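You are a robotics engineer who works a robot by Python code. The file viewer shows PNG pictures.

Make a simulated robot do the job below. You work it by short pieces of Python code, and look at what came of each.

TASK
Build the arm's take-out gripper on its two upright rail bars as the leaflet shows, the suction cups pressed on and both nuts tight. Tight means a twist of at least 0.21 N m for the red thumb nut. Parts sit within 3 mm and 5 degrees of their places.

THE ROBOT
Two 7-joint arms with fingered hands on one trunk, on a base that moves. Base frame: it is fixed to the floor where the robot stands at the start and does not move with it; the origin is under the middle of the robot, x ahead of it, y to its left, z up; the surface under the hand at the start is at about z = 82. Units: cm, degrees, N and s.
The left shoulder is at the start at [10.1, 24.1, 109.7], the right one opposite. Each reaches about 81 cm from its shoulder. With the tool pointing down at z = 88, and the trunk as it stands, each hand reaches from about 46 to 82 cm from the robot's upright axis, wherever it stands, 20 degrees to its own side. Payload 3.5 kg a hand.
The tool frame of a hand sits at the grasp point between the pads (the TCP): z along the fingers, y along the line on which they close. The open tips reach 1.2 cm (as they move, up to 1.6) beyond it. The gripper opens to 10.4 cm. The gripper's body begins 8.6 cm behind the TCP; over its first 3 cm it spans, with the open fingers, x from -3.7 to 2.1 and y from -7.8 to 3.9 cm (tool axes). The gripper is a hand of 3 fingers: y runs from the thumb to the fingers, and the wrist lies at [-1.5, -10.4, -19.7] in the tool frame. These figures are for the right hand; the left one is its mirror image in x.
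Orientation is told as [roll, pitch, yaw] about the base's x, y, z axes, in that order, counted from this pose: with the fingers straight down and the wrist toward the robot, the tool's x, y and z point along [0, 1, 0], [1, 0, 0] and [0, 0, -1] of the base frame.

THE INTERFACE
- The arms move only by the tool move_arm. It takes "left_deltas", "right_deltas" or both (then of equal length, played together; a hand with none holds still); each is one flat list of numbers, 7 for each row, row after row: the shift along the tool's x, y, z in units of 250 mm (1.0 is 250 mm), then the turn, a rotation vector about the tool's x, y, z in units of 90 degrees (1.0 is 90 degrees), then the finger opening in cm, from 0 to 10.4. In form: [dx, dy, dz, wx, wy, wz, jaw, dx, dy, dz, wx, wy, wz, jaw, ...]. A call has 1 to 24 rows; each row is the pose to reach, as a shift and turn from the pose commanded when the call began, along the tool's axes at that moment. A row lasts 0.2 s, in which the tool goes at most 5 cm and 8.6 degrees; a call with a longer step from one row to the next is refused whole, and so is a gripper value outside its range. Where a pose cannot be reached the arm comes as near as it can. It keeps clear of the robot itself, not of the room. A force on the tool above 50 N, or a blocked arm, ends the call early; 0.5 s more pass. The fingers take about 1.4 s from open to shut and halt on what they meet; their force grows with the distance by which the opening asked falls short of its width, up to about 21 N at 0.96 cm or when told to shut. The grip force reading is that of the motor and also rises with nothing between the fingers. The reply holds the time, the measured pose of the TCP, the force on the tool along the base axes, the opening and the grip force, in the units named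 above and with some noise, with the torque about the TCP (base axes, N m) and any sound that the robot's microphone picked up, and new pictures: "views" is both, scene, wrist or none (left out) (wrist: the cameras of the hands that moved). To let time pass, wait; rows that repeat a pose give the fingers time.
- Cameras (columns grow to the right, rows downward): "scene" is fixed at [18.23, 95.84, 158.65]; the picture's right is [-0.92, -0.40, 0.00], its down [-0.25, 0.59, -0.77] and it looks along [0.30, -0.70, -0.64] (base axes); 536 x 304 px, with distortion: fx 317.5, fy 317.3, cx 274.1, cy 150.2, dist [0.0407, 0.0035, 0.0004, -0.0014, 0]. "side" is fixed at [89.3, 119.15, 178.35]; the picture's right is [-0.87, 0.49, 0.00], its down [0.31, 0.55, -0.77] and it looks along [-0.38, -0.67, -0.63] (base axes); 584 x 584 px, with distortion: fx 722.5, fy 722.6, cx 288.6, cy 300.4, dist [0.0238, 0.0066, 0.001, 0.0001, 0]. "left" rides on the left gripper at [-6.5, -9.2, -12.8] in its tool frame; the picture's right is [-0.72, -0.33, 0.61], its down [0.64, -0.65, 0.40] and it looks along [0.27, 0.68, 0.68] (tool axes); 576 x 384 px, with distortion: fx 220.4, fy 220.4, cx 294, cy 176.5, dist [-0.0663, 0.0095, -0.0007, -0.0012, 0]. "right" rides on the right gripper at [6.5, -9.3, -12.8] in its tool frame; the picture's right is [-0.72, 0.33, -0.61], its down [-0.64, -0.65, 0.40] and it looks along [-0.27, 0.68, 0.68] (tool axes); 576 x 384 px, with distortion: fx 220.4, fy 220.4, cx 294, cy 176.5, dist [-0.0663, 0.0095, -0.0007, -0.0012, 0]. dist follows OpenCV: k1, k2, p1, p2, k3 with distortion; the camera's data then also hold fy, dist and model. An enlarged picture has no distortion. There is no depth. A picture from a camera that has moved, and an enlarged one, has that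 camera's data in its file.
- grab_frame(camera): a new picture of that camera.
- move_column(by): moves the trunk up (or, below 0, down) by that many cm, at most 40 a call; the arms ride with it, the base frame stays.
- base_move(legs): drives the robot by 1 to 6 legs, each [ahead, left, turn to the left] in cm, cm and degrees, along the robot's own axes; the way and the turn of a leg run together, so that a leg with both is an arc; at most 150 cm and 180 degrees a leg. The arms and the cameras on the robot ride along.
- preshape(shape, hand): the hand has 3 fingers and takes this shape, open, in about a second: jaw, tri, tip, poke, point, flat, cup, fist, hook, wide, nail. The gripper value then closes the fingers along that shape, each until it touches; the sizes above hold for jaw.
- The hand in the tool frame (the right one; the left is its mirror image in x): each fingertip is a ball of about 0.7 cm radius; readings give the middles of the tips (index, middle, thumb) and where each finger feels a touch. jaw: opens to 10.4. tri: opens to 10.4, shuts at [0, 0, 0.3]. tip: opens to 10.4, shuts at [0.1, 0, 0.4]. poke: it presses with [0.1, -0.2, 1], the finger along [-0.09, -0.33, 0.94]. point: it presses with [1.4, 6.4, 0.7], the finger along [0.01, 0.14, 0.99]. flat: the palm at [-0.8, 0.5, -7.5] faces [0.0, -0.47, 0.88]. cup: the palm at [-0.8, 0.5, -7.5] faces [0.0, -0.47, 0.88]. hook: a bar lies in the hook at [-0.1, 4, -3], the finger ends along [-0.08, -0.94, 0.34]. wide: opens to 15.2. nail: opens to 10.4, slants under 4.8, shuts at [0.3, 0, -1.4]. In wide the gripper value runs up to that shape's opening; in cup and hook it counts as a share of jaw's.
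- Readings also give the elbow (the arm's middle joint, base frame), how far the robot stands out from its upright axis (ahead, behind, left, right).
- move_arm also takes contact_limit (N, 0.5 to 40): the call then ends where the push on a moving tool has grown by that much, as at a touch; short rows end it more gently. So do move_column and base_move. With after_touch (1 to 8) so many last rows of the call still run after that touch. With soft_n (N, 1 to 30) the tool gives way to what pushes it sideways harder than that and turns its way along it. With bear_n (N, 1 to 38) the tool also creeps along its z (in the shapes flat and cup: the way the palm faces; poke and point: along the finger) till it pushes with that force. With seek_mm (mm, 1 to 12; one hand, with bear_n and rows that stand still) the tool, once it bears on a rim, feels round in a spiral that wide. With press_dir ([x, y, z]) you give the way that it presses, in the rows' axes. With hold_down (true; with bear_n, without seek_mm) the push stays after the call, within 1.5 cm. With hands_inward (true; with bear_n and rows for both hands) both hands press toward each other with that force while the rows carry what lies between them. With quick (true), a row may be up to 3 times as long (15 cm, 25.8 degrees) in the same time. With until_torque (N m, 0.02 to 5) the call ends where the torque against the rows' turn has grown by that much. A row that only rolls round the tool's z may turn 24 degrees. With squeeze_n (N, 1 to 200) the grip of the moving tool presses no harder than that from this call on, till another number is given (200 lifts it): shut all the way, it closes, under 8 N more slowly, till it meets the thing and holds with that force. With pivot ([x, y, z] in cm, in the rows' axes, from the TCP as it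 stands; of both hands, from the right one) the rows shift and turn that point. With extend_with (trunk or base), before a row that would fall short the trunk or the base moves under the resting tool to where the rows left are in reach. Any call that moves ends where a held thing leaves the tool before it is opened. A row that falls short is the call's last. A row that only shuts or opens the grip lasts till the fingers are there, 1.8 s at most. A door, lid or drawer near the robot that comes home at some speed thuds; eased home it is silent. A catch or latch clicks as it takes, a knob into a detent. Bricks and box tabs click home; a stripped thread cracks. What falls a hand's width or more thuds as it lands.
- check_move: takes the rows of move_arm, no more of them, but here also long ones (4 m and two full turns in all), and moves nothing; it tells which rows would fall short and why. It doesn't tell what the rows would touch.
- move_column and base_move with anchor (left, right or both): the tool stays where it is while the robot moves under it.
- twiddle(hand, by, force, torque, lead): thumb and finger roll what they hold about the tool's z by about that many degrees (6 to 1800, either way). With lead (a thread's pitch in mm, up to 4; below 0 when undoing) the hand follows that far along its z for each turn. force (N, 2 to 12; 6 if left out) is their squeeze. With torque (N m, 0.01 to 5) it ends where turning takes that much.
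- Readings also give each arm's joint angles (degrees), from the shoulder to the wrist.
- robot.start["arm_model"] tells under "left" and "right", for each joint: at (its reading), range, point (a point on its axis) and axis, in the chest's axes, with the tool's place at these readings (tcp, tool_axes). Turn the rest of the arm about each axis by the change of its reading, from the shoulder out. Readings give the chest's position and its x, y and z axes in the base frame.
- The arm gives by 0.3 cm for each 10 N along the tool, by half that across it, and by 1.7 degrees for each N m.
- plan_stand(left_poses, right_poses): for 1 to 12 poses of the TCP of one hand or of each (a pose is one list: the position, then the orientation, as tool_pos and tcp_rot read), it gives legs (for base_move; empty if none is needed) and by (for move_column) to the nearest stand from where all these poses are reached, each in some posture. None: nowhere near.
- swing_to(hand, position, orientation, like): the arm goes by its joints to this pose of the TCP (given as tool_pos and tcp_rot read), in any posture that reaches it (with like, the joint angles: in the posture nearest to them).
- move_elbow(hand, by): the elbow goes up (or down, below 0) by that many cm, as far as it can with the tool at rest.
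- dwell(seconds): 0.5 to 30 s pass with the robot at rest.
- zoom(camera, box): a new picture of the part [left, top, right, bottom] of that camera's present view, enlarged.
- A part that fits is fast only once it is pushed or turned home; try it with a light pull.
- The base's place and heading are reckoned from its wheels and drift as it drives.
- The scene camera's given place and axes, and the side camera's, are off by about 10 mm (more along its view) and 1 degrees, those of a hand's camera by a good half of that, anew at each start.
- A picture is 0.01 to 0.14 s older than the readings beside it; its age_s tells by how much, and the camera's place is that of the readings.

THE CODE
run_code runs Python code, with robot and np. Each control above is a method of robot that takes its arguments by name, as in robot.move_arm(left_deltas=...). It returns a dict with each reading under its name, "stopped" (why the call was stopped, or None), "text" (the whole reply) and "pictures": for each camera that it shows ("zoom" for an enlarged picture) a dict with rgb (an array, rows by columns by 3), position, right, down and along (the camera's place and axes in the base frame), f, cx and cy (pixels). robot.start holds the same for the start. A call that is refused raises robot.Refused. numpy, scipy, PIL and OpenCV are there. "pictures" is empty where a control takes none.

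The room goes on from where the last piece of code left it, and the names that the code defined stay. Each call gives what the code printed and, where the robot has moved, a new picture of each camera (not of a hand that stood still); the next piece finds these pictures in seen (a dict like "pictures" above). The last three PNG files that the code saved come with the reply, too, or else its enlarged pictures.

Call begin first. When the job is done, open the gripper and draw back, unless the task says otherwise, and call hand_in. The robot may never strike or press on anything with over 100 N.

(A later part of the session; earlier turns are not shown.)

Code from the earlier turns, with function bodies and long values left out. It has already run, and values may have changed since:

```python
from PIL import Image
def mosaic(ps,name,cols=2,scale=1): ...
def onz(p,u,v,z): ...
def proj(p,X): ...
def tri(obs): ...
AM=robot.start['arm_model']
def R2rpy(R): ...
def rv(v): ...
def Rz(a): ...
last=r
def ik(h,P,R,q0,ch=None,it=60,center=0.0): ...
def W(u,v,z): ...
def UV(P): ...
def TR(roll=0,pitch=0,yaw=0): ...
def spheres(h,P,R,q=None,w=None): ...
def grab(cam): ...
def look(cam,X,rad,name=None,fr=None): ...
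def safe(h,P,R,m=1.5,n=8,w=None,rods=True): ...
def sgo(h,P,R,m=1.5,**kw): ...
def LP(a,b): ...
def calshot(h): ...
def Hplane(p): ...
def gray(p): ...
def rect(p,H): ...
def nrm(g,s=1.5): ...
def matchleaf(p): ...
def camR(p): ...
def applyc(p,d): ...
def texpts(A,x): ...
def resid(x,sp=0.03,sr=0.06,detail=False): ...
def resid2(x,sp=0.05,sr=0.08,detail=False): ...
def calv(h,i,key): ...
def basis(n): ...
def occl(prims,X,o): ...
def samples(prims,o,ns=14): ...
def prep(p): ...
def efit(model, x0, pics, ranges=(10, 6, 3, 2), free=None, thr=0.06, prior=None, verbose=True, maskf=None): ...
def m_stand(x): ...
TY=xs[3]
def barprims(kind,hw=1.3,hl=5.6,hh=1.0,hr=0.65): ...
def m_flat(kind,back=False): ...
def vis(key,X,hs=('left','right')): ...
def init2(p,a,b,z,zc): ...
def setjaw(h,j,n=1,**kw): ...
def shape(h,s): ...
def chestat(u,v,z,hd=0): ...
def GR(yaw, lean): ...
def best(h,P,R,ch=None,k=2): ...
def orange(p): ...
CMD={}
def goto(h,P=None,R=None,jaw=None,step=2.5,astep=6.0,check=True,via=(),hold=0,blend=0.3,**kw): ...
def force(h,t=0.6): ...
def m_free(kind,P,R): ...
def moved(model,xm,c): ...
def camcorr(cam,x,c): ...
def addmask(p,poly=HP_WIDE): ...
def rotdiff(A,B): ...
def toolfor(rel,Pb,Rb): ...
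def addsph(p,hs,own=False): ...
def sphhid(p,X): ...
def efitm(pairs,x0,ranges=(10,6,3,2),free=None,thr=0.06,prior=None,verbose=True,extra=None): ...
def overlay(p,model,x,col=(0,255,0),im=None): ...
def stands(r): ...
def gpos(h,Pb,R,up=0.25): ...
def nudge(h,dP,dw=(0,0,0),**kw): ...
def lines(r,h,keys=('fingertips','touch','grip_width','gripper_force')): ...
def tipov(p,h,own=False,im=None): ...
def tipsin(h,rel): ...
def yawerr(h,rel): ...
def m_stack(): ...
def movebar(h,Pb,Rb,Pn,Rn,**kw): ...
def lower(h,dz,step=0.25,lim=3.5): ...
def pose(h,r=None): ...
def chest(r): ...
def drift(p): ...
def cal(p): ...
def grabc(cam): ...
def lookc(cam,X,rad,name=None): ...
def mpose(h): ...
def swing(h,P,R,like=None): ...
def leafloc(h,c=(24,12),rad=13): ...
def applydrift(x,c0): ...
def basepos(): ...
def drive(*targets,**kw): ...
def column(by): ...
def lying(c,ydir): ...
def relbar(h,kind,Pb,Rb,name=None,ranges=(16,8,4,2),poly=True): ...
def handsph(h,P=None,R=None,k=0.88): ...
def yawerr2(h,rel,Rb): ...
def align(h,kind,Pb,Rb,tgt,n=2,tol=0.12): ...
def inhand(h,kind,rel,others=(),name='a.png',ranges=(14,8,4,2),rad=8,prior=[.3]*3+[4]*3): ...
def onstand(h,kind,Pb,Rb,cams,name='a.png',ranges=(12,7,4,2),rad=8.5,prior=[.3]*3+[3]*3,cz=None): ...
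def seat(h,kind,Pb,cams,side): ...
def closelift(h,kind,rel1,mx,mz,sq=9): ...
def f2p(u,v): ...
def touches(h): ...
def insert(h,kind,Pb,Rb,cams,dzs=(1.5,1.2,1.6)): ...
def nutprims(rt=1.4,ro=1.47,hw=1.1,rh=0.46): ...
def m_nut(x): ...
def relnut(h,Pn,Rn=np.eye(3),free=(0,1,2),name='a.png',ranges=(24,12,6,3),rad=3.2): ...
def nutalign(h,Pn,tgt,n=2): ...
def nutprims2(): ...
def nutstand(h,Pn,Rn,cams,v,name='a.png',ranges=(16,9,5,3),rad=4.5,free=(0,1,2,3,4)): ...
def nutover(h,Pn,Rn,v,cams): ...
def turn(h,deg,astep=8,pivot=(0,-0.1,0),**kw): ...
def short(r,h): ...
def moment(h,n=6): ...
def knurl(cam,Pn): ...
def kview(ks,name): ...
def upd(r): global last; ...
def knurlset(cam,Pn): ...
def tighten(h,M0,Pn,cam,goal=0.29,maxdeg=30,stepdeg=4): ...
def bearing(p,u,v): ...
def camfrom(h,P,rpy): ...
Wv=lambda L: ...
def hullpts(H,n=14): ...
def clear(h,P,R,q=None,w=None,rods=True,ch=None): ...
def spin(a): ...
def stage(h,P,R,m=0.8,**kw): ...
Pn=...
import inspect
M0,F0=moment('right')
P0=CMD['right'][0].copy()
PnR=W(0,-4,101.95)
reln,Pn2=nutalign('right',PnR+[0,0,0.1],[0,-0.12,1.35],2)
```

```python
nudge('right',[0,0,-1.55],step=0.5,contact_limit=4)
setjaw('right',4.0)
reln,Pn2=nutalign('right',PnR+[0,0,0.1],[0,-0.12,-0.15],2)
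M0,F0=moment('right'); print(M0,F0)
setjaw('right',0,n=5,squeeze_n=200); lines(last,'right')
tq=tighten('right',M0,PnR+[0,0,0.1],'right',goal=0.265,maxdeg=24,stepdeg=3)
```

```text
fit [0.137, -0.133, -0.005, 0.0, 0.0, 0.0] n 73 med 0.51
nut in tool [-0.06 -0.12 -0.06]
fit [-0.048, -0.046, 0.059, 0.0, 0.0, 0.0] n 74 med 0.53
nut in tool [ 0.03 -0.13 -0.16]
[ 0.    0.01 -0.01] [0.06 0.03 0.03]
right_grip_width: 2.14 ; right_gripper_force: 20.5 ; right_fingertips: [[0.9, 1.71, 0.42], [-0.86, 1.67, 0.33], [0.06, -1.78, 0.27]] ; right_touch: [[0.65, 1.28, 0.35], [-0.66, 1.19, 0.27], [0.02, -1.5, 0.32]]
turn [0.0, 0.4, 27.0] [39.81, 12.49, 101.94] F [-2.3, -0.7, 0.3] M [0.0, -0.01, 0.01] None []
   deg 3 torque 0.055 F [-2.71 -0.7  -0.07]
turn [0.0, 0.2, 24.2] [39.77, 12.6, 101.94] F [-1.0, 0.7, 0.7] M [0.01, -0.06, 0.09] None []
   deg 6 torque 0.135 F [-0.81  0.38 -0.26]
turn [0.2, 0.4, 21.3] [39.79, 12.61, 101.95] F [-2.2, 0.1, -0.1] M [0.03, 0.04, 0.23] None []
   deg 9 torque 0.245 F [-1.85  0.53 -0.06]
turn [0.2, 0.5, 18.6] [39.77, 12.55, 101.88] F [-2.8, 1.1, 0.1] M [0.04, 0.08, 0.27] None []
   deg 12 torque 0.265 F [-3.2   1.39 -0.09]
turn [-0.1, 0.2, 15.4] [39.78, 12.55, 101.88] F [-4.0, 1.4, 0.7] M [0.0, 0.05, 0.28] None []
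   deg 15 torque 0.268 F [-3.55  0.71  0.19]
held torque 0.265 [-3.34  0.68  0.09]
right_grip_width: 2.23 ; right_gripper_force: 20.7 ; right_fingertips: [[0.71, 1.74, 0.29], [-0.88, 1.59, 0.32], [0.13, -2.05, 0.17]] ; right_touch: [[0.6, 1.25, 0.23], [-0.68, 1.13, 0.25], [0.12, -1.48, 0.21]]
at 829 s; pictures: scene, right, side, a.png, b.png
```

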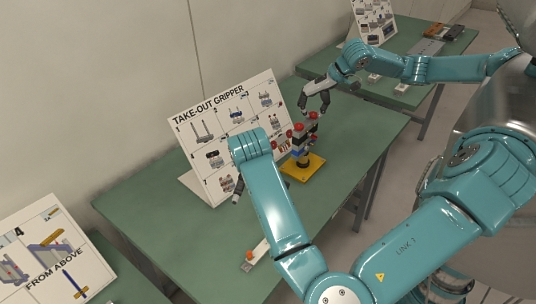

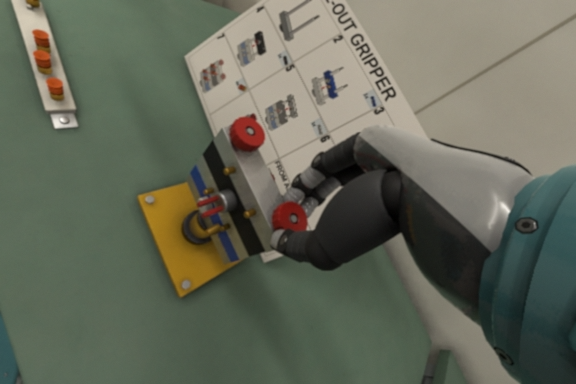

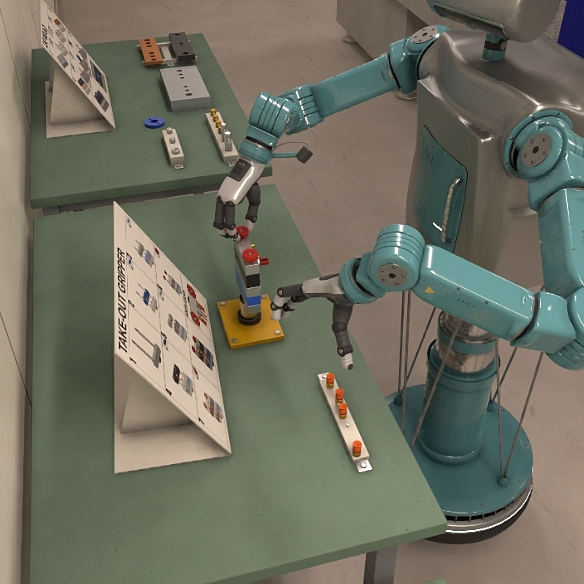

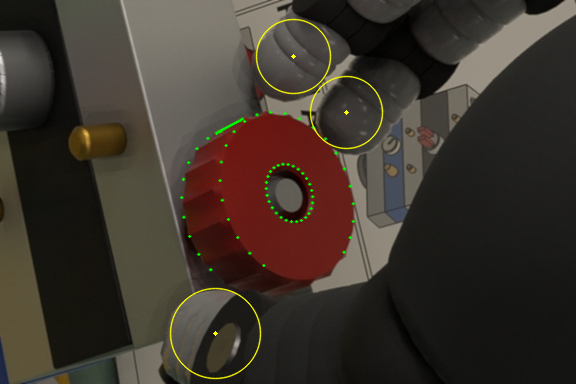

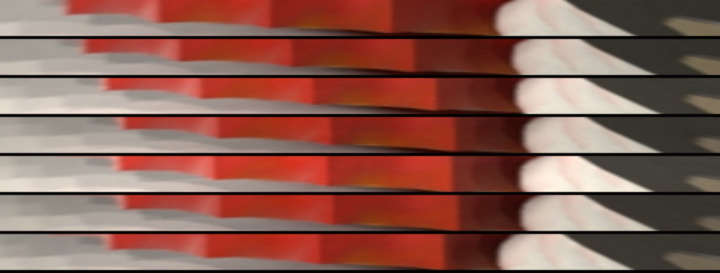

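```python
setjaw('right',5.0)
goto('right',CMD['right'][0]+[0,0,5.0],CMD['right'][1],step=1.5)
goto('right',W(-4,-12,108),GR(65,20),astep=8)
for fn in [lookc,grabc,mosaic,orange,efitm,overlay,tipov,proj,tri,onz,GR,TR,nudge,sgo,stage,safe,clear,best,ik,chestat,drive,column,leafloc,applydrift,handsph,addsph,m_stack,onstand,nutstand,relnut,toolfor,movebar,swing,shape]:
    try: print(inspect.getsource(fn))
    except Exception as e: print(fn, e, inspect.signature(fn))
```

```text
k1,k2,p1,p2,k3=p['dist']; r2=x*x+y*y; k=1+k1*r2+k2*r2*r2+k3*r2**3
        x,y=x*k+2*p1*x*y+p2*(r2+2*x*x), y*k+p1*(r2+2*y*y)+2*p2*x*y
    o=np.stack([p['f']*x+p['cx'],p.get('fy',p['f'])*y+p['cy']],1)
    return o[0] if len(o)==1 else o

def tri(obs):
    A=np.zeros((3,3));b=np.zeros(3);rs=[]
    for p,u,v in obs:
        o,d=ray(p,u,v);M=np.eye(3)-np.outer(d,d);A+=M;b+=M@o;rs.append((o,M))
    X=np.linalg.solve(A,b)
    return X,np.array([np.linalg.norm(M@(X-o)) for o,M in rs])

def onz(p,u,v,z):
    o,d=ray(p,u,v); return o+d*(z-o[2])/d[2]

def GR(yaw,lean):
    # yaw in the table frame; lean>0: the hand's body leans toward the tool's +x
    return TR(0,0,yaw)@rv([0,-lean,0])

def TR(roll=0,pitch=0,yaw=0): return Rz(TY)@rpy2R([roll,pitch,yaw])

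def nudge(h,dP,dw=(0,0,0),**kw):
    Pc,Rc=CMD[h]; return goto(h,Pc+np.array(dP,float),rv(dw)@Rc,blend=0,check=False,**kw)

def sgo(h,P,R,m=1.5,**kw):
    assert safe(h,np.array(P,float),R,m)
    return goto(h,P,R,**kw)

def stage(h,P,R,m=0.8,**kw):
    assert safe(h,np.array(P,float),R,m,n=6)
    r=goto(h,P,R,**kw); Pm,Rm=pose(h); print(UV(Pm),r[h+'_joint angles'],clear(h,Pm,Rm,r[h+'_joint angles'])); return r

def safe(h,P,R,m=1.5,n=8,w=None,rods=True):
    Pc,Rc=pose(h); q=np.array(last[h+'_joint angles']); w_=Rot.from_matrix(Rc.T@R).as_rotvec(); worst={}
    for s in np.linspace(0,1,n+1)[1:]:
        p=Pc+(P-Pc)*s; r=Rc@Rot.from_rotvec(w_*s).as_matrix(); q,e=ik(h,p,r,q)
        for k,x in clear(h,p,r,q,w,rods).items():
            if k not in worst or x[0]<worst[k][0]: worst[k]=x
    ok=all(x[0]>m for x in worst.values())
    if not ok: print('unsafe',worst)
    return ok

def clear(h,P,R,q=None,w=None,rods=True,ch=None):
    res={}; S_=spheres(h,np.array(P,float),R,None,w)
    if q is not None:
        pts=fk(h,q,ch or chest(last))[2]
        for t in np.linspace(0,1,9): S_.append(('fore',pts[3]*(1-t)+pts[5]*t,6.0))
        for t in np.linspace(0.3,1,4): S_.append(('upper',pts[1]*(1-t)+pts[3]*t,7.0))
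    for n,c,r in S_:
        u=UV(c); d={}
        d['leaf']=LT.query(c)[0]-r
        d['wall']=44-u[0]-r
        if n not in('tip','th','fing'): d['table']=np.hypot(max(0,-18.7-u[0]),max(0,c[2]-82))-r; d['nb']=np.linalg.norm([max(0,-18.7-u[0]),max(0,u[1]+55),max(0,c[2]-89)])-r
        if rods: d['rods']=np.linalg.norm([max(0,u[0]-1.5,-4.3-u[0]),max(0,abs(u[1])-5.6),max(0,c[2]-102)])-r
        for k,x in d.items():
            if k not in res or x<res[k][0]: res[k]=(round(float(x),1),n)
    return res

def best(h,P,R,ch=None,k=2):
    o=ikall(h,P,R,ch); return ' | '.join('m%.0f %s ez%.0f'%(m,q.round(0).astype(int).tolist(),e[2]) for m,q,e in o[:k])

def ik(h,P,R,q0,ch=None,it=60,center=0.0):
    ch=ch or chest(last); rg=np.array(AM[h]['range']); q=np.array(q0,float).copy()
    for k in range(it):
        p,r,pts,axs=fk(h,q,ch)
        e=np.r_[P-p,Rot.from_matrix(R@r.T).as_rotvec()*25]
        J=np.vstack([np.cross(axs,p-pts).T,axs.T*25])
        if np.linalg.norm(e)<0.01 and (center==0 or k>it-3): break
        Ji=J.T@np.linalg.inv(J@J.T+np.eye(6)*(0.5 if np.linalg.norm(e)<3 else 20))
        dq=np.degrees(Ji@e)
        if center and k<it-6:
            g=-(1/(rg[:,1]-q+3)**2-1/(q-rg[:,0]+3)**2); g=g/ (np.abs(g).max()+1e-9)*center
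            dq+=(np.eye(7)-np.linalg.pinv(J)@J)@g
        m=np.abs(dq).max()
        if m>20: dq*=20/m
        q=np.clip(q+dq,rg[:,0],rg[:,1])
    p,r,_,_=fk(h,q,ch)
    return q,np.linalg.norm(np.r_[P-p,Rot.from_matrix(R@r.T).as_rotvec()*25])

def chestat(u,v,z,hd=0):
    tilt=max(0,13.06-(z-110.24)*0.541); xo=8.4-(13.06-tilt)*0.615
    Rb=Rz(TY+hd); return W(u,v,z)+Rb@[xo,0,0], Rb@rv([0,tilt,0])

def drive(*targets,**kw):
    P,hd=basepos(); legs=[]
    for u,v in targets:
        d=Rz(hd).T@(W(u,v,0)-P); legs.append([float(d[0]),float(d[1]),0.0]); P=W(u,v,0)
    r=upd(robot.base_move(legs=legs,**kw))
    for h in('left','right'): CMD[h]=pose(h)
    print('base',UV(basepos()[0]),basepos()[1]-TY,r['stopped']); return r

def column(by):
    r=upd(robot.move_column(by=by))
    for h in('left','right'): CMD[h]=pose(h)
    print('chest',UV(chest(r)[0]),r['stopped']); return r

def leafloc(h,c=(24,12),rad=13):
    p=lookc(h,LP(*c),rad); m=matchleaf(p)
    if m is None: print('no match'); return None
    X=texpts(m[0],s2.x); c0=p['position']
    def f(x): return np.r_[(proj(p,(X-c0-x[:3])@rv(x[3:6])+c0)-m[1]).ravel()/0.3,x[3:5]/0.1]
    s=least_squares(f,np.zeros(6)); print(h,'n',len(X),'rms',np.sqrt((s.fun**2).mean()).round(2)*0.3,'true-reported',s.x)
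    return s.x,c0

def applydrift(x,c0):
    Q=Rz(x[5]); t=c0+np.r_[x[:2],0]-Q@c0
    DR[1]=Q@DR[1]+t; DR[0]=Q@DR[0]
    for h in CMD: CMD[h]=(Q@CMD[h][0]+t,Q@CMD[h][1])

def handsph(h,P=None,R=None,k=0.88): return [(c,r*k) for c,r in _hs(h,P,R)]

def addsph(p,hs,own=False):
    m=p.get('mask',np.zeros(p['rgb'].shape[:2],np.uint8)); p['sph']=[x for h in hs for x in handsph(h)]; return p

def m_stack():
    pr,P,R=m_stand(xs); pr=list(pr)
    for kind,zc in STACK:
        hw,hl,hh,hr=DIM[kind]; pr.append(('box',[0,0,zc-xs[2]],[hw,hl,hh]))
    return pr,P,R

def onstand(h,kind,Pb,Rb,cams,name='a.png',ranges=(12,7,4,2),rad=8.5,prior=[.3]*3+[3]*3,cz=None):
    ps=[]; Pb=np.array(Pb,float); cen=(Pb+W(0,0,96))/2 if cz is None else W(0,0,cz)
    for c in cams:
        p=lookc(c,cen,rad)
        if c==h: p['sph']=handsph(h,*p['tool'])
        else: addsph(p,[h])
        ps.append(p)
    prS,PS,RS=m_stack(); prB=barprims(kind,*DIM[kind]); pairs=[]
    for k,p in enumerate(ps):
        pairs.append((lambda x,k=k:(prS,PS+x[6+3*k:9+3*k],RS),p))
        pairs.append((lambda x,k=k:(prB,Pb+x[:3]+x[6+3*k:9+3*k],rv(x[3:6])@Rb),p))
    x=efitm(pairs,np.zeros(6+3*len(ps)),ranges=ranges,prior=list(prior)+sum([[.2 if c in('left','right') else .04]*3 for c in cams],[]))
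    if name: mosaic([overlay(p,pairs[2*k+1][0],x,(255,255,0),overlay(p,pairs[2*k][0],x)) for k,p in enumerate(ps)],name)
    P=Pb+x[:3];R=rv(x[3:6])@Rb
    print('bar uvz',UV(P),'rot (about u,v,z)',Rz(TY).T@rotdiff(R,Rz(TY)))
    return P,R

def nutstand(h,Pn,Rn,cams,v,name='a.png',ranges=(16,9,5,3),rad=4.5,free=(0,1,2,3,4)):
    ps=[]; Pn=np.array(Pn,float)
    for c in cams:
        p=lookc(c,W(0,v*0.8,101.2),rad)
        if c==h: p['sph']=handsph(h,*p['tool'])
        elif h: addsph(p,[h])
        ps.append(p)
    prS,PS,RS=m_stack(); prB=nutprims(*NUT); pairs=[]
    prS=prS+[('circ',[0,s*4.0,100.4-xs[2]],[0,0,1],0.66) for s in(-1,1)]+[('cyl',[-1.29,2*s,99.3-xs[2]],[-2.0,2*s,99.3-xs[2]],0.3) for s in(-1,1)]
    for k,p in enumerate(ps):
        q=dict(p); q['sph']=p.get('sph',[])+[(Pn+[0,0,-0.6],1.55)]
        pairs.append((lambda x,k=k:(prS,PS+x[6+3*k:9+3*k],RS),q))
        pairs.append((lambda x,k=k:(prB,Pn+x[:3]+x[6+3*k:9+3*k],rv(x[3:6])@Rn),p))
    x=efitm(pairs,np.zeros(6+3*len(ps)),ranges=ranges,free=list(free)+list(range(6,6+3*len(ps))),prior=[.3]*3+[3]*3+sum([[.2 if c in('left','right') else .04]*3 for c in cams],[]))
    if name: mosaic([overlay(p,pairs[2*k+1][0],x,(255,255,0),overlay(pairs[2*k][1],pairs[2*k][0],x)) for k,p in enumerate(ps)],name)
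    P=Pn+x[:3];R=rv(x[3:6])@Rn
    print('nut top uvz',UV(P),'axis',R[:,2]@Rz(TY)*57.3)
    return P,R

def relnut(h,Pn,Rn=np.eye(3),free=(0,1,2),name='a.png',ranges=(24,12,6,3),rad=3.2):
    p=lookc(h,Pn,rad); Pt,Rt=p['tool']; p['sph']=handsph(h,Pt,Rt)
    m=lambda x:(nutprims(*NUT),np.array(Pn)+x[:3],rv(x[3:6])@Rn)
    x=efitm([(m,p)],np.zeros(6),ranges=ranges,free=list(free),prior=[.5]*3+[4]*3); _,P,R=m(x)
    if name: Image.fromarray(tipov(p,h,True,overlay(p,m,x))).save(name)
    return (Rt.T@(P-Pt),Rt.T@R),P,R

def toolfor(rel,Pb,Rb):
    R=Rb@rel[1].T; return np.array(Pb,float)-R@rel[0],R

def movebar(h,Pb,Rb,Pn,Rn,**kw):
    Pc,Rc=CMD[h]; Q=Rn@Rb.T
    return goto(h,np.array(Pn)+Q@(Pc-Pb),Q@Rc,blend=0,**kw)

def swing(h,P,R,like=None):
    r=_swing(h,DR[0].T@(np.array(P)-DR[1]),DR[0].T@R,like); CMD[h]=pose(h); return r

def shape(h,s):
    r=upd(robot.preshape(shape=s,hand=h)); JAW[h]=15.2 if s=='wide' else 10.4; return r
at 833 s; pictures: scene, right, side
```

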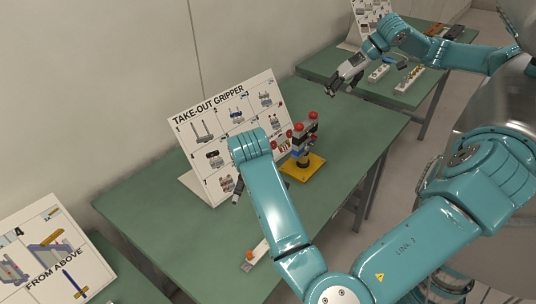

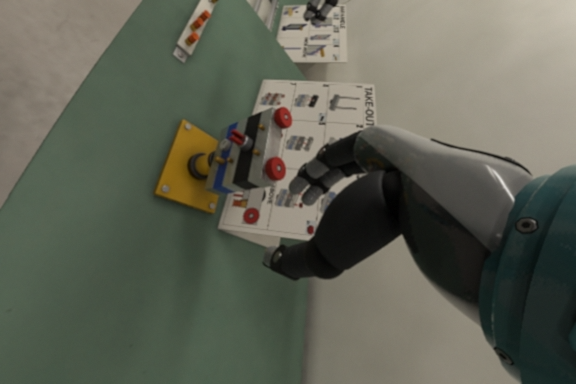

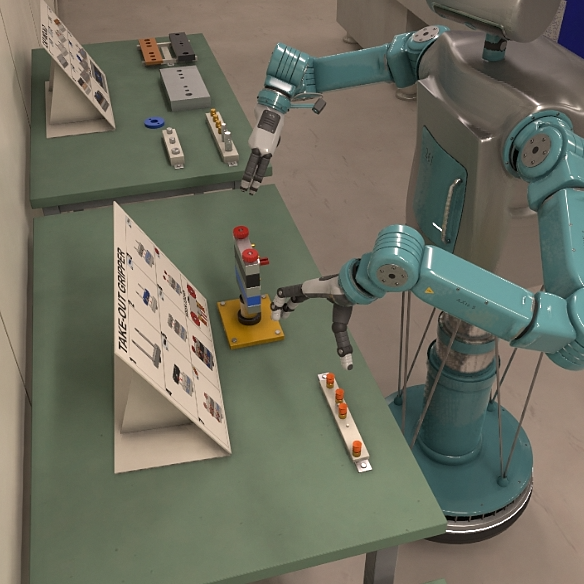

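```python
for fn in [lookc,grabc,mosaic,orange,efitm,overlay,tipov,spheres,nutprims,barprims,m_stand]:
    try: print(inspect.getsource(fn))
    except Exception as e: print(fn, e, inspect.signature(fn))
p1=lookc('left',W(-10,30,84.5),10); p2=lookc('side',W(-10,30,84.5),10)
mosaic([p1['rgb'],p2['rgb']],'a.png')
```

```text
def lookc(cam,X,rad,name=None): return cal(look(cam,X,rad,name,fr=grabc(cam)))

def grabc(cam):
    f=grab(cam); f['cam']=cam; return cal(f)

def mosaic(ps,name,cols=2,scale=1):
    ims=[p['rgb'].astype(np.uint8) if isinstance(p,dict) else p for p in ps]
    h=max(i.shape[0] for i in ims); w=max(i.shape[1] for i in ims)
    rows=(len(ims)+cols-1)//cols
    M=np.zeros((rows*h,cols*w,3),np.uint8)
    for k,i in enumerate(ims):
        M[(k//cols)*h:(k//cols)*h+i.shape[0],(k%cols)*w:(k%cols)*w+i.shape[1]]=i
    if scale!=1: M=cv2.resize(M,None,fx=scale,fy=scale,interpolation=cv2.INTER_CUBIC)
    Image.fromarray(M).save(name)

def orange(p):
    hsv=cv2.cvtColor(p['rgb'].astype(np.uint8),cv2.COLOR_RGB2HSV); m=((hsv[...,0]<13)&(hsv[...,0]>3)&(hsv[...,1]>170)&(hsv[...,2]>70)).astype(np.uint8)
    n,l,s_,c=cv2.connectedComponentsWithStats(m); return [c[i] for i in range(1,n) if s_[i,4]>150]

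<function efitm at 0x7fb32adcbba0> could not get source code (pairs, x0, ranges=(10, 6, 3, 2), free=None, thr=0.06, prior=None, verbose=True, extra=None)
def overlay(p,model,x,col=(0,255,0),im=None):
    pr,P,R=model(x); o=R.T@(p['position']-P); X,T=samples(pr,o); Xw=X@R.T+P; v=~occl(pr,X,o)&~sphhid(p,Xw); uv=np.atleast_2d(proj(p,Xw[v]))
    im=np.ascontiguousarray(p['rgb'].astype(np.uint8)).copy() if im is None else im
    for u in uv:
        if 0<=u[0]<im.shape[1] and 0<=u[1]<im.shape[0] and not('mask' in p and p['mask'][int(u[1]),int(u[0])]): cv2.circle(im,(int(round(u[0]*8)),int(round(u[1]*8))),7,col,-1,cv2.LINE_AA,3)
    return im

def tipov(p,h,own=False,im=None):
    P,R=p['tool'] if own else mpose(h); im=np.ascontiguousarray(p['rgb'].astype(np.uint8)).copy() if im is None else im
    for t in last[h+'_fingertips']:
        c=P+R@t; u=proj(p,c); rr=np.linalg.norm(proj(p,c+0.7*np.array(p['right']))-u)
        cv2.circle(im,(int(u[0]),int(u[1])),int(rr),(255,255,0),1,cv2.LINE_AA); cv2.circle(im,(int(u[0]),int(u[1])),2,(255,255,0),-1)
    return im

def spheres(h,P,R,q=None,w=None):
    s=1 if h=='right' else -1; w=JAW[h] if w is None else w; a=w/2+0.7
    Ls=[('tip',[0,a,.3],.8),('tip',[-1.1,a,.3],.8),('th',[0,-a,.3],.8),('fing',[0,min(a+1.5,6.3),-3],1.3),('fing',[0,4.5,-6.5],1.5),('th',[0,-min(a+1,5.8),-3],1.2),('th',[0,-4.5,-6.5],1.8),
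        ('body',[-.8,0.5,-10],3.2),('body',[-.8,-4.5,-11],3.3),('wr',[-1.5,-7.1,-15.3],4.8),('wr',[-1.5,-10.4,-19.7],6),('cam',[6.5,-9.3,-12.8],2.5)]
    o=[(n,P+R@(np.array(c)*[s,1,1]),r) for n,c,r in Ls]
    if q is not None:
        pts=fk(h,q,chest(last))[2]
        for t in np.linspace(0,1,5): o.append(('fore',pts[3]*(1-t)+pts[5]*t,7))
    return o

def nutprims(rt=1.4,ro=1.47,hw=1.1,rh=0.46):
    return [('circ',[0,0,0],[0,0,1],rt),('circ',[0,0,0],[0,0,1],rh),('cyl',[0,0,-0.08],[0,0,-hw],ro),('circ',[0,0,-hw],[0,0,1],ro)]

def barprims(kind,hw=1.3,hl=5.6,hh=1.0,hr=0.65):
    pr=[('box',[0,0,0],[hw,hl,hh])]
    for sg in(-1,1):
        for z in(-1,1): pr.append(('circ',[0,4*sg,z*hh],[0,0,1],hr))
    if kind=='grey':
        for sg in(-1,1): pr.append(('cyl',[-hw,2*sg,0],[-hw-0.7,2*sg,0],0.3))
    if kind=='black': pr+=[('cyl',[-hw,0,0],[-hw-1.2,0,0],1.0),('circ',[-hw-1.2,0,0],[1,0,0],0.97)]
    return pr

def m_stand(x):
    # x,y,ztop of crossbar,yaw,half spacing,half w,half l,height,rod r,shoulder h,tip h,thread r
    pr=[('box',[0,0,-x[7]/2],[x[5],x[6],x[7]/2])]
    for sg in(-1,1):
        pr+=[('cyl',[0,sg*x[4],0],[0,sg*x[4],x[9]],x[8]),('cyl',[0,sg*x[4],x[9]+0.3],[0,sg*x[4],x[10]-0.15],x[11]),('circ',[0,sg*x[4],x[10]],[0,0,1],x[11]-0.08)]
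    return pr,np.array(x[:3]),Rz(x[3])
at 833 s; pictures: a.png
```

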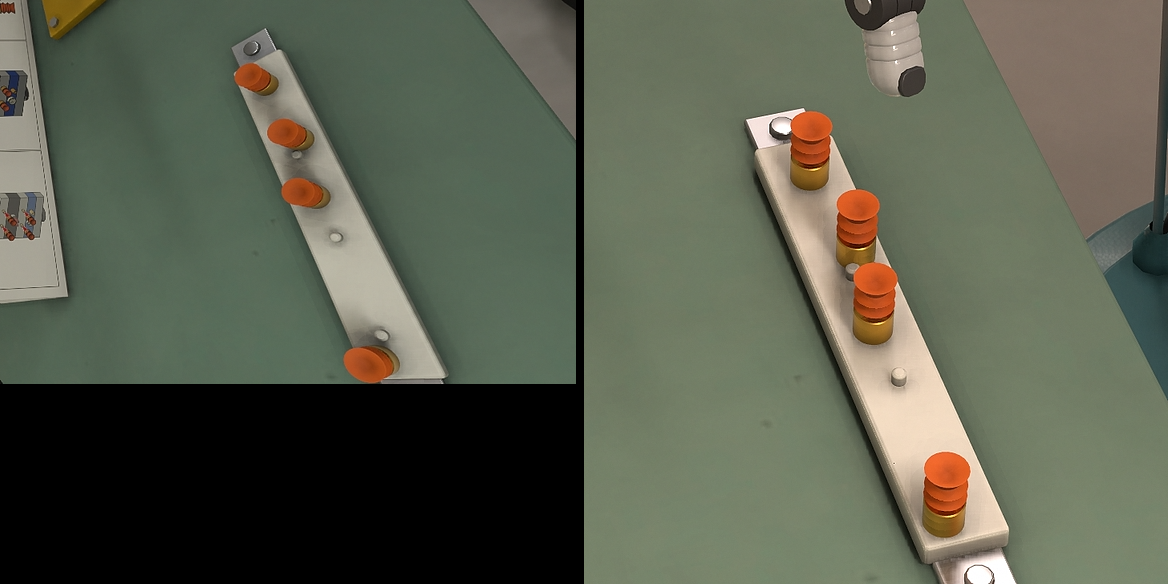

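```python
print(AM['left']['range']); print(UV(chest(last)[0]),last['left_joint angles'],UV(CMD['left'][0]))
U=Rz(TY)@np.array([1.,0,0]); V=Rz(TY)@np.array([0,1.,0]); Z=np.array([0,0,1.])
def PR(roll=0,lean=90,h='left'):
    # placing pose; roll>0: thumb up
    if h=='left': return rv(U*roll)@GR(-90,-lean)
    return rv(-U*roll)@GR(90,lean)
print((Rz(TY).T@PR(30)).round(2))
for ch,nm in[(None,'now'),(chestat(-52,-2,113),'low'),(chestat(-60,-2,118),'back'),(chestat(-60,-10,118),'backright'),(chestat(-60,6,118),'backleft')]:
    print(nm)
    for roll in(-20,0,30):
        print('  place roll',roll,best('left',W(-3.5,0,95),PR(roll),ch))
    for yaw in(0,-45,-90):
        print('  pick',yaw,best('left',W(-10,30,85),GR(yaw,0),ch))
```

```text
[[-66.0, 170.0], [-23.0, 147.0], [-147.0, 147.0], [2.0, 144.0], [-164.0, 164.0], [-115.0, 115.0], [-172.0, 172.0]]
[-48.29  -2.01 123.42] [37.1, 64.3, -16.4, 110.1, 82.8, -72.1, -43.4] [ -3.03  32.02 103.93]
[[ 0.    0.    1.  ]
 [-0.5  -0.87  0.  ]
 [ 0.87 -0.5  -0.  ]]
now
  place roll -20 m39 [16, 25, -55, 105, -99, -24, 45] ez96 | m34 [2, 11, -34, 105, 9, 7, -76] ez93
  place roll 0 m32 [20, 28, -58, 112, -52, -24, -12] ez97 | m32 [13, 23, -48, 112, -41, -18, -29] ez95
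  place roll 30 m25 [26, 26, -60, 119, -17, -46, -66] ez97 | m25 [42, 32, -78, 119, -22, -51, -45] ez102
  pick 0 m22 [1, 12, 12, 122, 17, -82, -4] ez94 | m22 [-1, 41, -6, 122, 25, -70, 27] ez100
  pick -45 m36 [5, 40, 2, 108, 62, -73, -35] ez100 | m36 [21, 70, -38, 108, 78, -42, -22] ez112
  pick -90 m51 [52, 64, -64, 88, -70, 64, 98] ez113 | m44 [40, 60, -47, 88, 102, -71, -80] ez110
low
  place roll -20 m15 [-3, -3, -25, 129, -141, 21, 63] ez83 | m15 [23, 29, -55, 129, -53, -31, -2] ez86
  place roll 0 m9 [29, 29, -56, 135, -24, -42, -40] ez87 | m9 [42, 35, -70, 135, -32, -48, -22] ez91
  place roll 30 m6 [42, 26, -62, 138, -7, -70, -68] ez89 | m6 [66, 32, -85, 138, -8, -73, -44] ez97
  pick 0 m4 [45, 86, -52, 140, -140, 61, -115] ez110 | m4 [6, 45, 7, 140, 37, -90, 29] ez91
  pick -45 m19 [10, 44, 15, 125, 70, -89, -23] ez91 | m19 [-21, 91, 15, 125, 89, -39, -13] ez112
  pick -90 m38 [55, 75, -50, 106, -68, 72, 111] ez107 | m38 [46, 73, -39, 106, 109, -75, -68] ez105
back
  place roll -20 m37 [19, 14, -38, 105, -54, -6, -4] ez89 | m36 [18, 13, -36, 105, -38, -4, -21] ez89
  place roll 0 m33 [38, 29, -60, 111, -32, -28, -20] ez94 | m33 [25, 19, -43, 111, -8, -22, -57] ez90
  place roll 30 m29 [44, 26, -61, 115, -3, -49, -67] ez95 | m29 [57, 31, -76, 115, -6, -50, -49] ez100
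  pick 0 m28 [24, 50, -20, 116, 34, -74, 34] ez99 | m28 [35, 62, -38, 116, 38, -66, 46] ez104
  pick -45 m43 [41, 64, -40, 101, 82, -54, -23] ez106 | m20 [26, 24, 10, 101, 51, -95, -41] ez93
  pick -90 m41 [68, 57, -67, 76, -68, 74, 99] ez109 | m35 [59, 54, -52, 76, 104, -80, -79] ez107
backright
  place roll -20 m35 [20, 31, -38, 109, -94, -8, 50] ez92 | m35 [15, 24, -29, 109, -34, 1, -15] ez90
  place roll 0 m29 [12, 14, -18, 115, -133, 26, 61] ez88 | m29 [30, 40, -49, 115, -27, -17, -22] ez96
  place roll 30 m23 [54, 45, -71, 121, -3, -41, -50] ez102 | m8 [15, 5, -15, 121, -156, 54, 51] ez88
  pick 0 m35 [18, 61, -13, 109, 46, -62, 26] ez103 | m35 [28, 71, -32, 109, 49, -54, 35] ez108
  pick -45 m55 [36, 67, -32, 89, 93, -57, -41] ez107 | m34 [43, 70, -43, 89, -82, 53, 138] ez109
  pick -90 m32 [68, 58, -64, 62, -66, 83, 86] ez109 | m28 [61, 56, -51, 62, 106, -87, -92] ez108
backleft
  place roll -20 m34 [33, 11, -58, 96, -72, -23, 20] ez91 | m26 [23, 3, -44, 96, -68, -11, 4] ez89
  place roll 0 m40 [44, 17, -68, 102, -37, -35, -17] ez94 | m27 [26, 4, -45, 102, -15, -24, -61] ez89
  place roll 30 m38 [58, 16, -77, 106, -9, -55, -50] ez99
  pick 0 m25 [27, 34, -23, 119, 21, -86, 34] ez94 | m25 [42, 51, -47, 119, 29, -77, 53] ez101
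  pick -45 m37 [47, 57, -48, 107, 68, -56, -7] ez104 | m13 [28, 7, 11, 107, 34, -102, -42] ez90
  pick -90 m48 [71, 52, -72, 85, -72, 67, 112] ez109 | m41 [61, 49, -56, 85, 100, -74, -67] ez106
at 833 s; pictures: none, as the robot has not moved
```

```python
shape('left','tri'); setjaw('left',3.4)
CUPS=[W(-10.0,22.4,85.4),W(-10.4,26.6,85.4),W(-9.9,30.0,85.4),W(-9.5,38.5,85.4)]
stage('left',W(-10,24,96),GR(-45,0))
stage('left',CUPS[0]+[0,0,3.2],GR(-45,0))
p1=lookc('left',CUPS[0]-[0,0,1],3.0); p2=lookc('side',CUPS[0]-[0,0,1],4); p3=lookc('left',CUPS[1]-[0,0,1],2.5)
mosaic([tipov(p1,'left',True),tipov(p2,'left'),p3['rgb']],'a.png')
```

```text
[-9.85 24.09 95.94] [24.6, 61.1, -20.1, 123.4, 69.9, -68.4, -4.5] {'leaf': (20.7, 'tip'), 'wall': (49.1, 'fing'), 'rods': (14.0, 'fing'), 'table': (20.7, 'body'), 'nb': (77.9, 'body')}
[-9.96 22.48 88.67] [19.3, 55.4, -25.9, 118.5, 60.7, -61.2, -7.8] {'leaf': (17.4, 'tip'), 'wall': (49.3, 'fing'), 'rods': (12.4, 'fing'), 'table': (13.5, 'body'), 'nb': (75.1, 'body')}
at 839 s; pictures: scene, left, side, a.png
```

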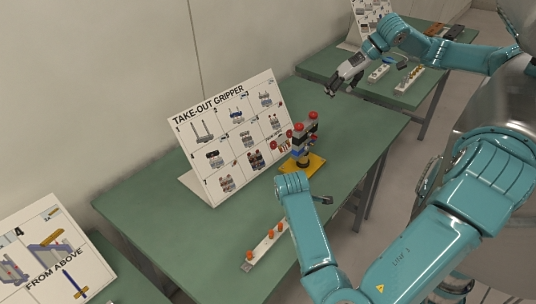

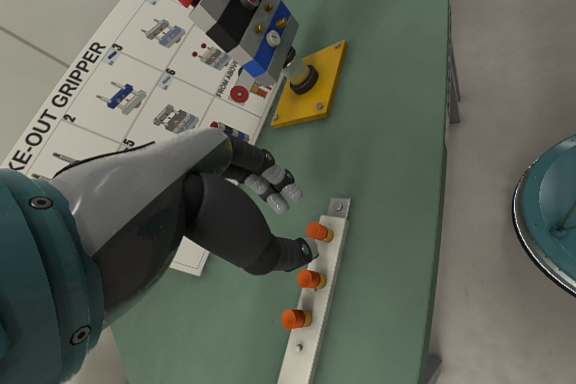

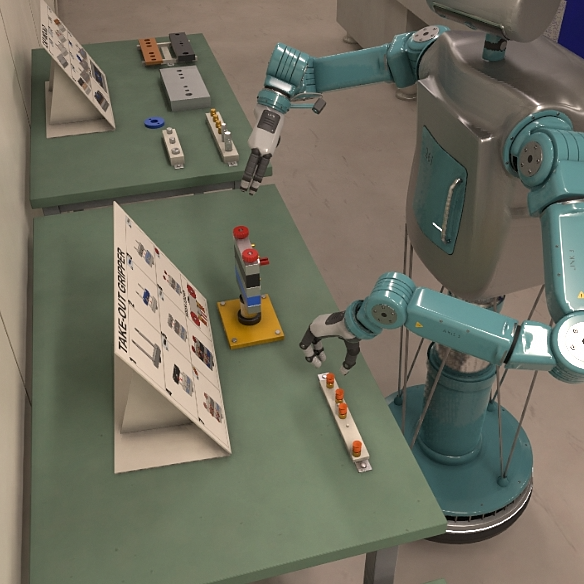

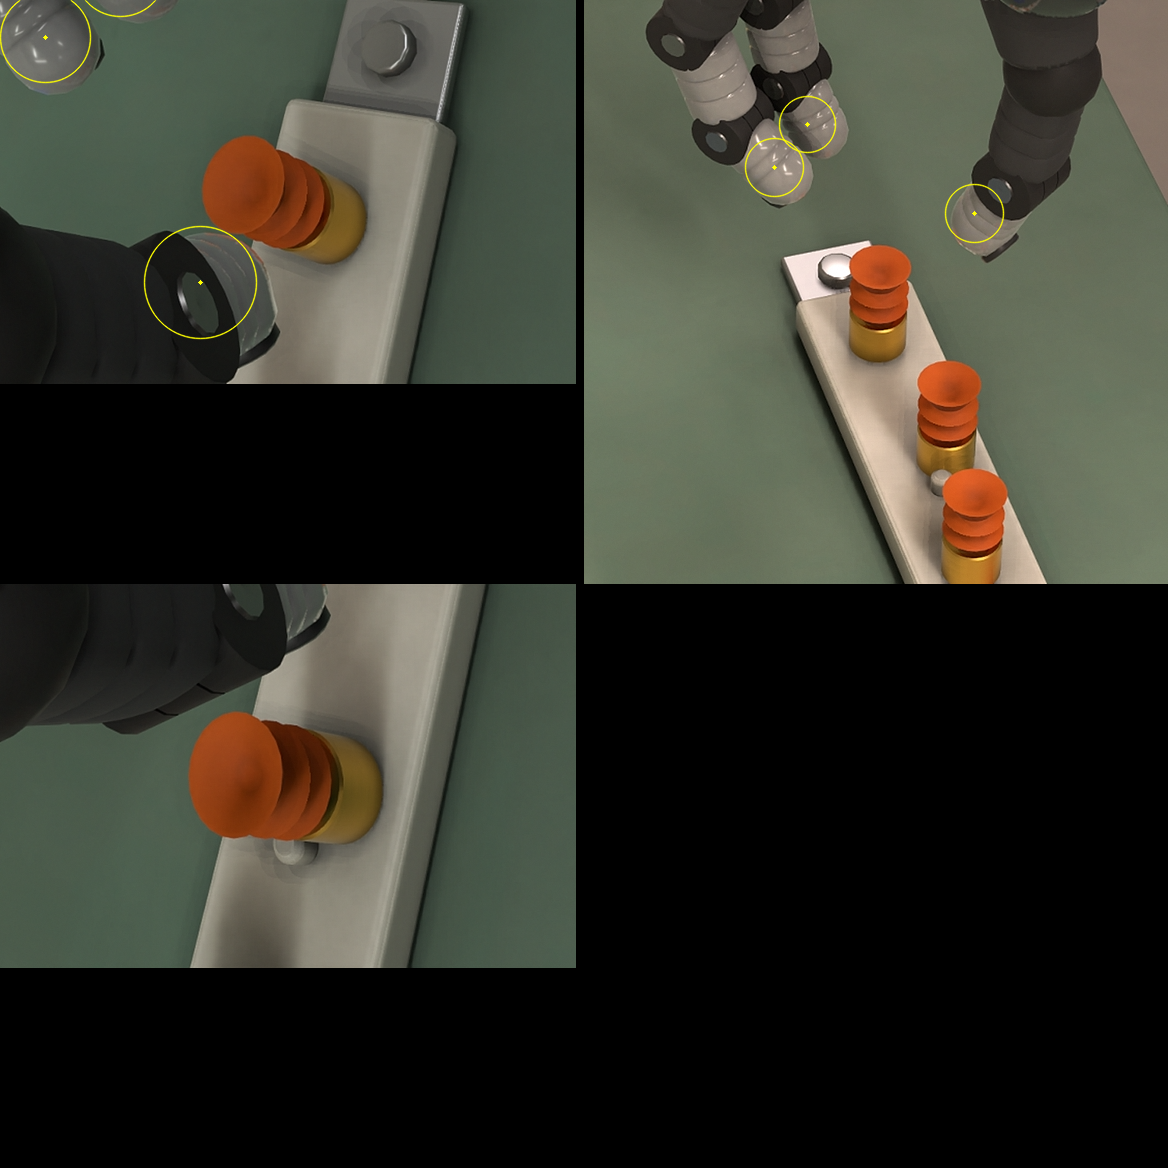

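```python
def cupprims(rs=0.725,hs=1.08,r1=0.72,z1=1.5,z2=2.0,rl=0.75,L=2.6):
    return [('cyl',[0,0,0.08],[0,0,hs],rs),('circ',[0,0,0.05],[0,0,1],rs),('circ',[0,0,z1],[0,0,1],r1),('circ',[0,0,z2],[0,0,1],r1),('circ',[0,0,L],[0,0,1],rl)]
ps=[lookc('left',CUPS[i]-[0,0,1.2],2.3) for i in range(3)]+[lookc('side',CUPS[i]-[0,0,1.2],3) for i in range(3)]
ims=[]
for k,p in enumerate(ps):
    i=k%3
    ims.append(overlay(p,lambda x:(cupprims(),CUPS[i]-[0,0,2.6],np.eye(3)),None))
mosaic(ims,'a.png',cols=3)
```

```text
at 839 s; pictures: a.png
```

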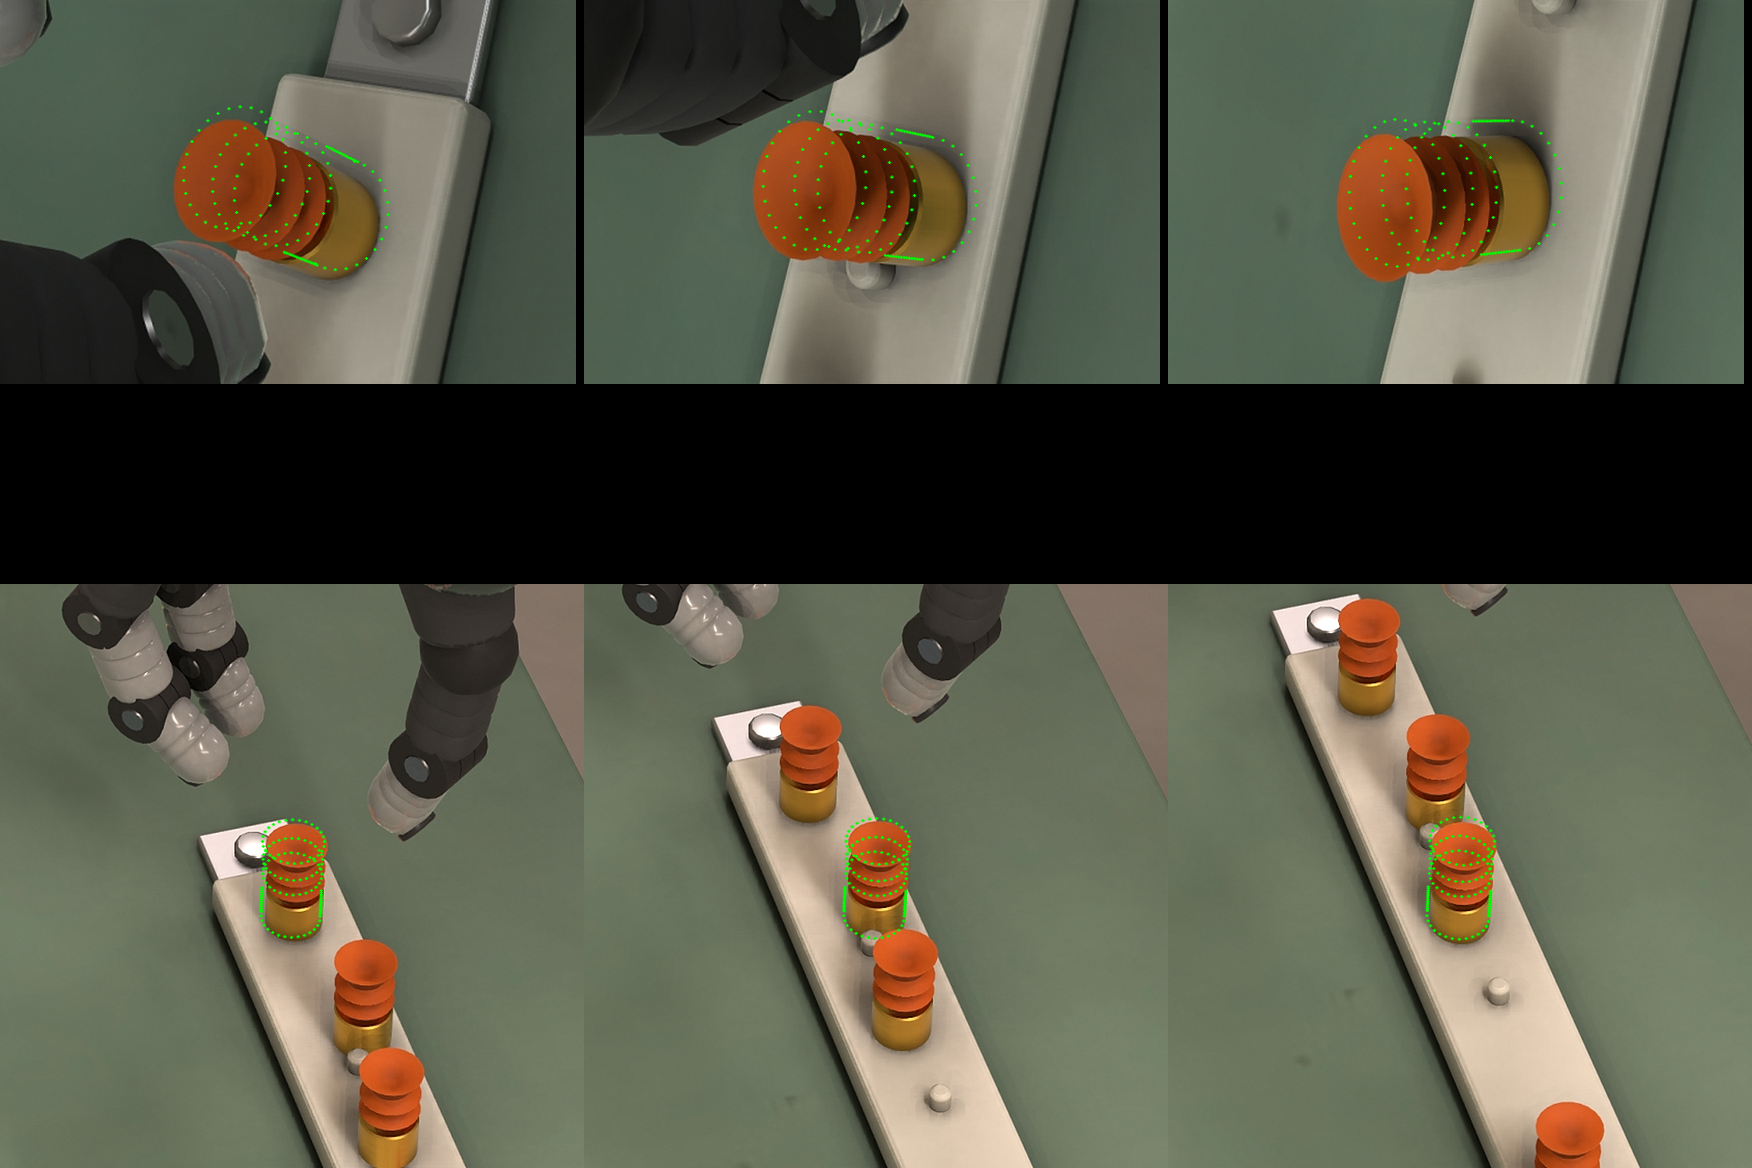

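```python
if '_occl0' not in globals(): _occl0=occl
def occl(prims,X,o):
    hid=_occl0(prims,X,o); D=o-X
    for p in prims:
        if p[0]=='disc':
            c=np.array(p[1],float); n=np.array(p[2],float); t=((c-X)@n)/(D@n+1e-12); Q=X+D*t[:,None]
            hid|=(t*np.linalg.norm(D,axis=1)>0.03)&(np.linalg.norm(Q-c,axis=1)<p[3]+0.02)
    return hid
def cupprims(rs=0.70,hs=1.08,r1=0.72,z1=1.5,z2=2.0,rl=0.75,L=2.6):
    pr=[('cyl',[0,0,0.05],[0,0,hs],rs),('circ',[0,0,0.05],[0,0,1],rs)]
    for z,r in((z1,r1),(z2,r1),(L,rl)): pr+=[('circ',[0,0,z],[0,0,1],r),('disc',[0,0,z],[0,0,1],r)]
    return pr
pairs=[]
for k,p in enumerate(ps):
    i=k%3
    if k<3: p['sph']=handsph('left',*p['tool'])
    else: p['sph']=[(CUPS[j]-[0,0,0.3],0.8) for j in range(i+1,3)]
    pairs.append((lambda x,i=i,k=k:(cupprims(x[0],1.08,x[1],x[2],x[3],x[4],x[5]),CUPS[i]-[0,0,2.6]+np.r_[x[6+2*i:8+2*i],x[12]]+(x[13:16] if k<3 else 0),np.eye(3)),p))
x0=np.r_[0.7,0.72,1.5,2.0,0.75,2.6,np.zeros(7),-0.05,0.15,0.05]
x=efitm(pairs,x0,ranges=(16,10,6,3,2),free=list(range(6,16)))
x=efitm(pairs,x,ranges=(8,5,3,2))
mosaic([overlay(p,m,x)[:384] if k<3 else overlay(p,m,x)[100:484] for k,(m,p) in enumerate(pairs)],'a.png',cols=3)
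```

```text
fit [0.7, 0.72, 1.5, 2.0, 0.75, 2.6, 0.093, 0.282, 0.097, 0.226, 0.133, 0.27, 0.116, -0.012, -0.111, -0.053] n 575 med 0.29
fit [0.698, 0.721, 1.447, 1.954, 0.754, 2.664, -0.415, -0.466, -0.408, -0.484, -0.361, -0.411, -0.812, 0.598, 0.592, 0.674] n 613 med 0.22
at 839 s; pictures: a.png
```

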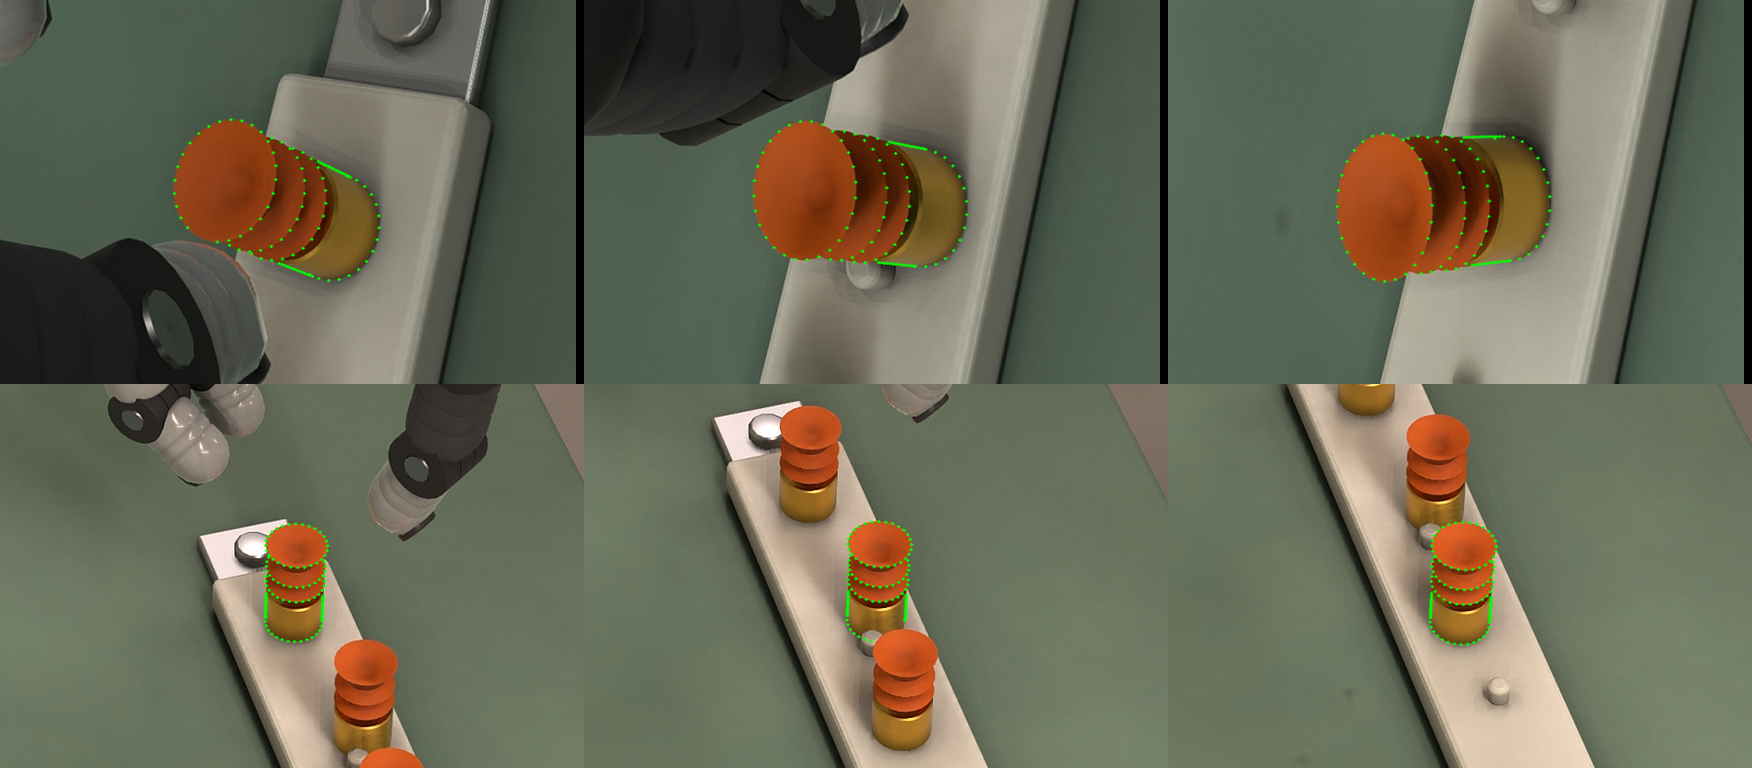

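```python
CUP=(0.70,1.08,0.722,1.45,1.955,0.755,2.66)
def relcup(h,Pc,Rc=np.eye(3),free=(0,1,2),name='a.png',ranges=(20,12,6,3),rad=2.8,zfix=None,k=0.88):
    p=lookc(h,Pc+Rc@[0,0,1.3],rad); Pt,Rt=p['tool']; p['sph']=handsph(h,Pt,Rt,k)
    m=lambda x:(cupprims(*CUP),np.array(Pc)+x[:3],rv(x[3:6])@Rc)
    x=efitm([(m,p)],np.zeros(6),ranges=ranges,free=list(free),prior=[.5]*3+[6]*3); _,P,R=m(x)
    if name: Image.fromarray(tipov(p,h,True,overlay(p,m,x))).save(name)
    return (Rt.T@(P-Pt),Rt.T@R),P,R
def cupalign(h,Pc,tgt,n=2,tol=0.07):
    for i in range(n+1):
        rel,Pc,_=relcup(h,Pc); d=rel[0]-np.array(tgt); print('cup base in tool',rel[0],'world',UV(Pc))
        if i==n or np.linalg.norm(d)<tol: break
        r=nudge(h,CMD[h][1]@d,step=0.5,contact_limit=3)
        if r['stopped']: break
    return rel,Pc
Pc=CUPS[0]-[0,0,2.6]+[0.12,0.15,0]
rel,Pc=cupalign('left',Pc,[0,0,4.2],2)
lines(last,'left')
```

```text
fit [0.072, -0.023, -0.144, 0.0, 0.0, 0.0] n 105 med 0.19
cup base in tool [ 0.14 -0.    5.9 ] world [-9.85 22.57 82.66]
fit [-0.017, -0.053, 0.074, 0.0, 0.0, 0.0] n 107 med 0.21
cup base in tool [ 0.03 -0.01  4.14] world [-9.85 22.52 82.73]
fit [-0.087, -0.086, 0.059, 0.0, 0.0, 0.0] n 107 med 0.2
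cup base in tool [ 0.05 -0.    4.17] world [-9.91 22.41 82.79]
left_grip_width: 3.47 ; left_gripper_force: 0.1 ; left_fingertips: [[-0.84, 2.38, 0.35], [0.82, 2.39, 0.39], [-0.05, -2.52, 0.31]]
at 841 s; pictures: scene, left, side, a.png
```

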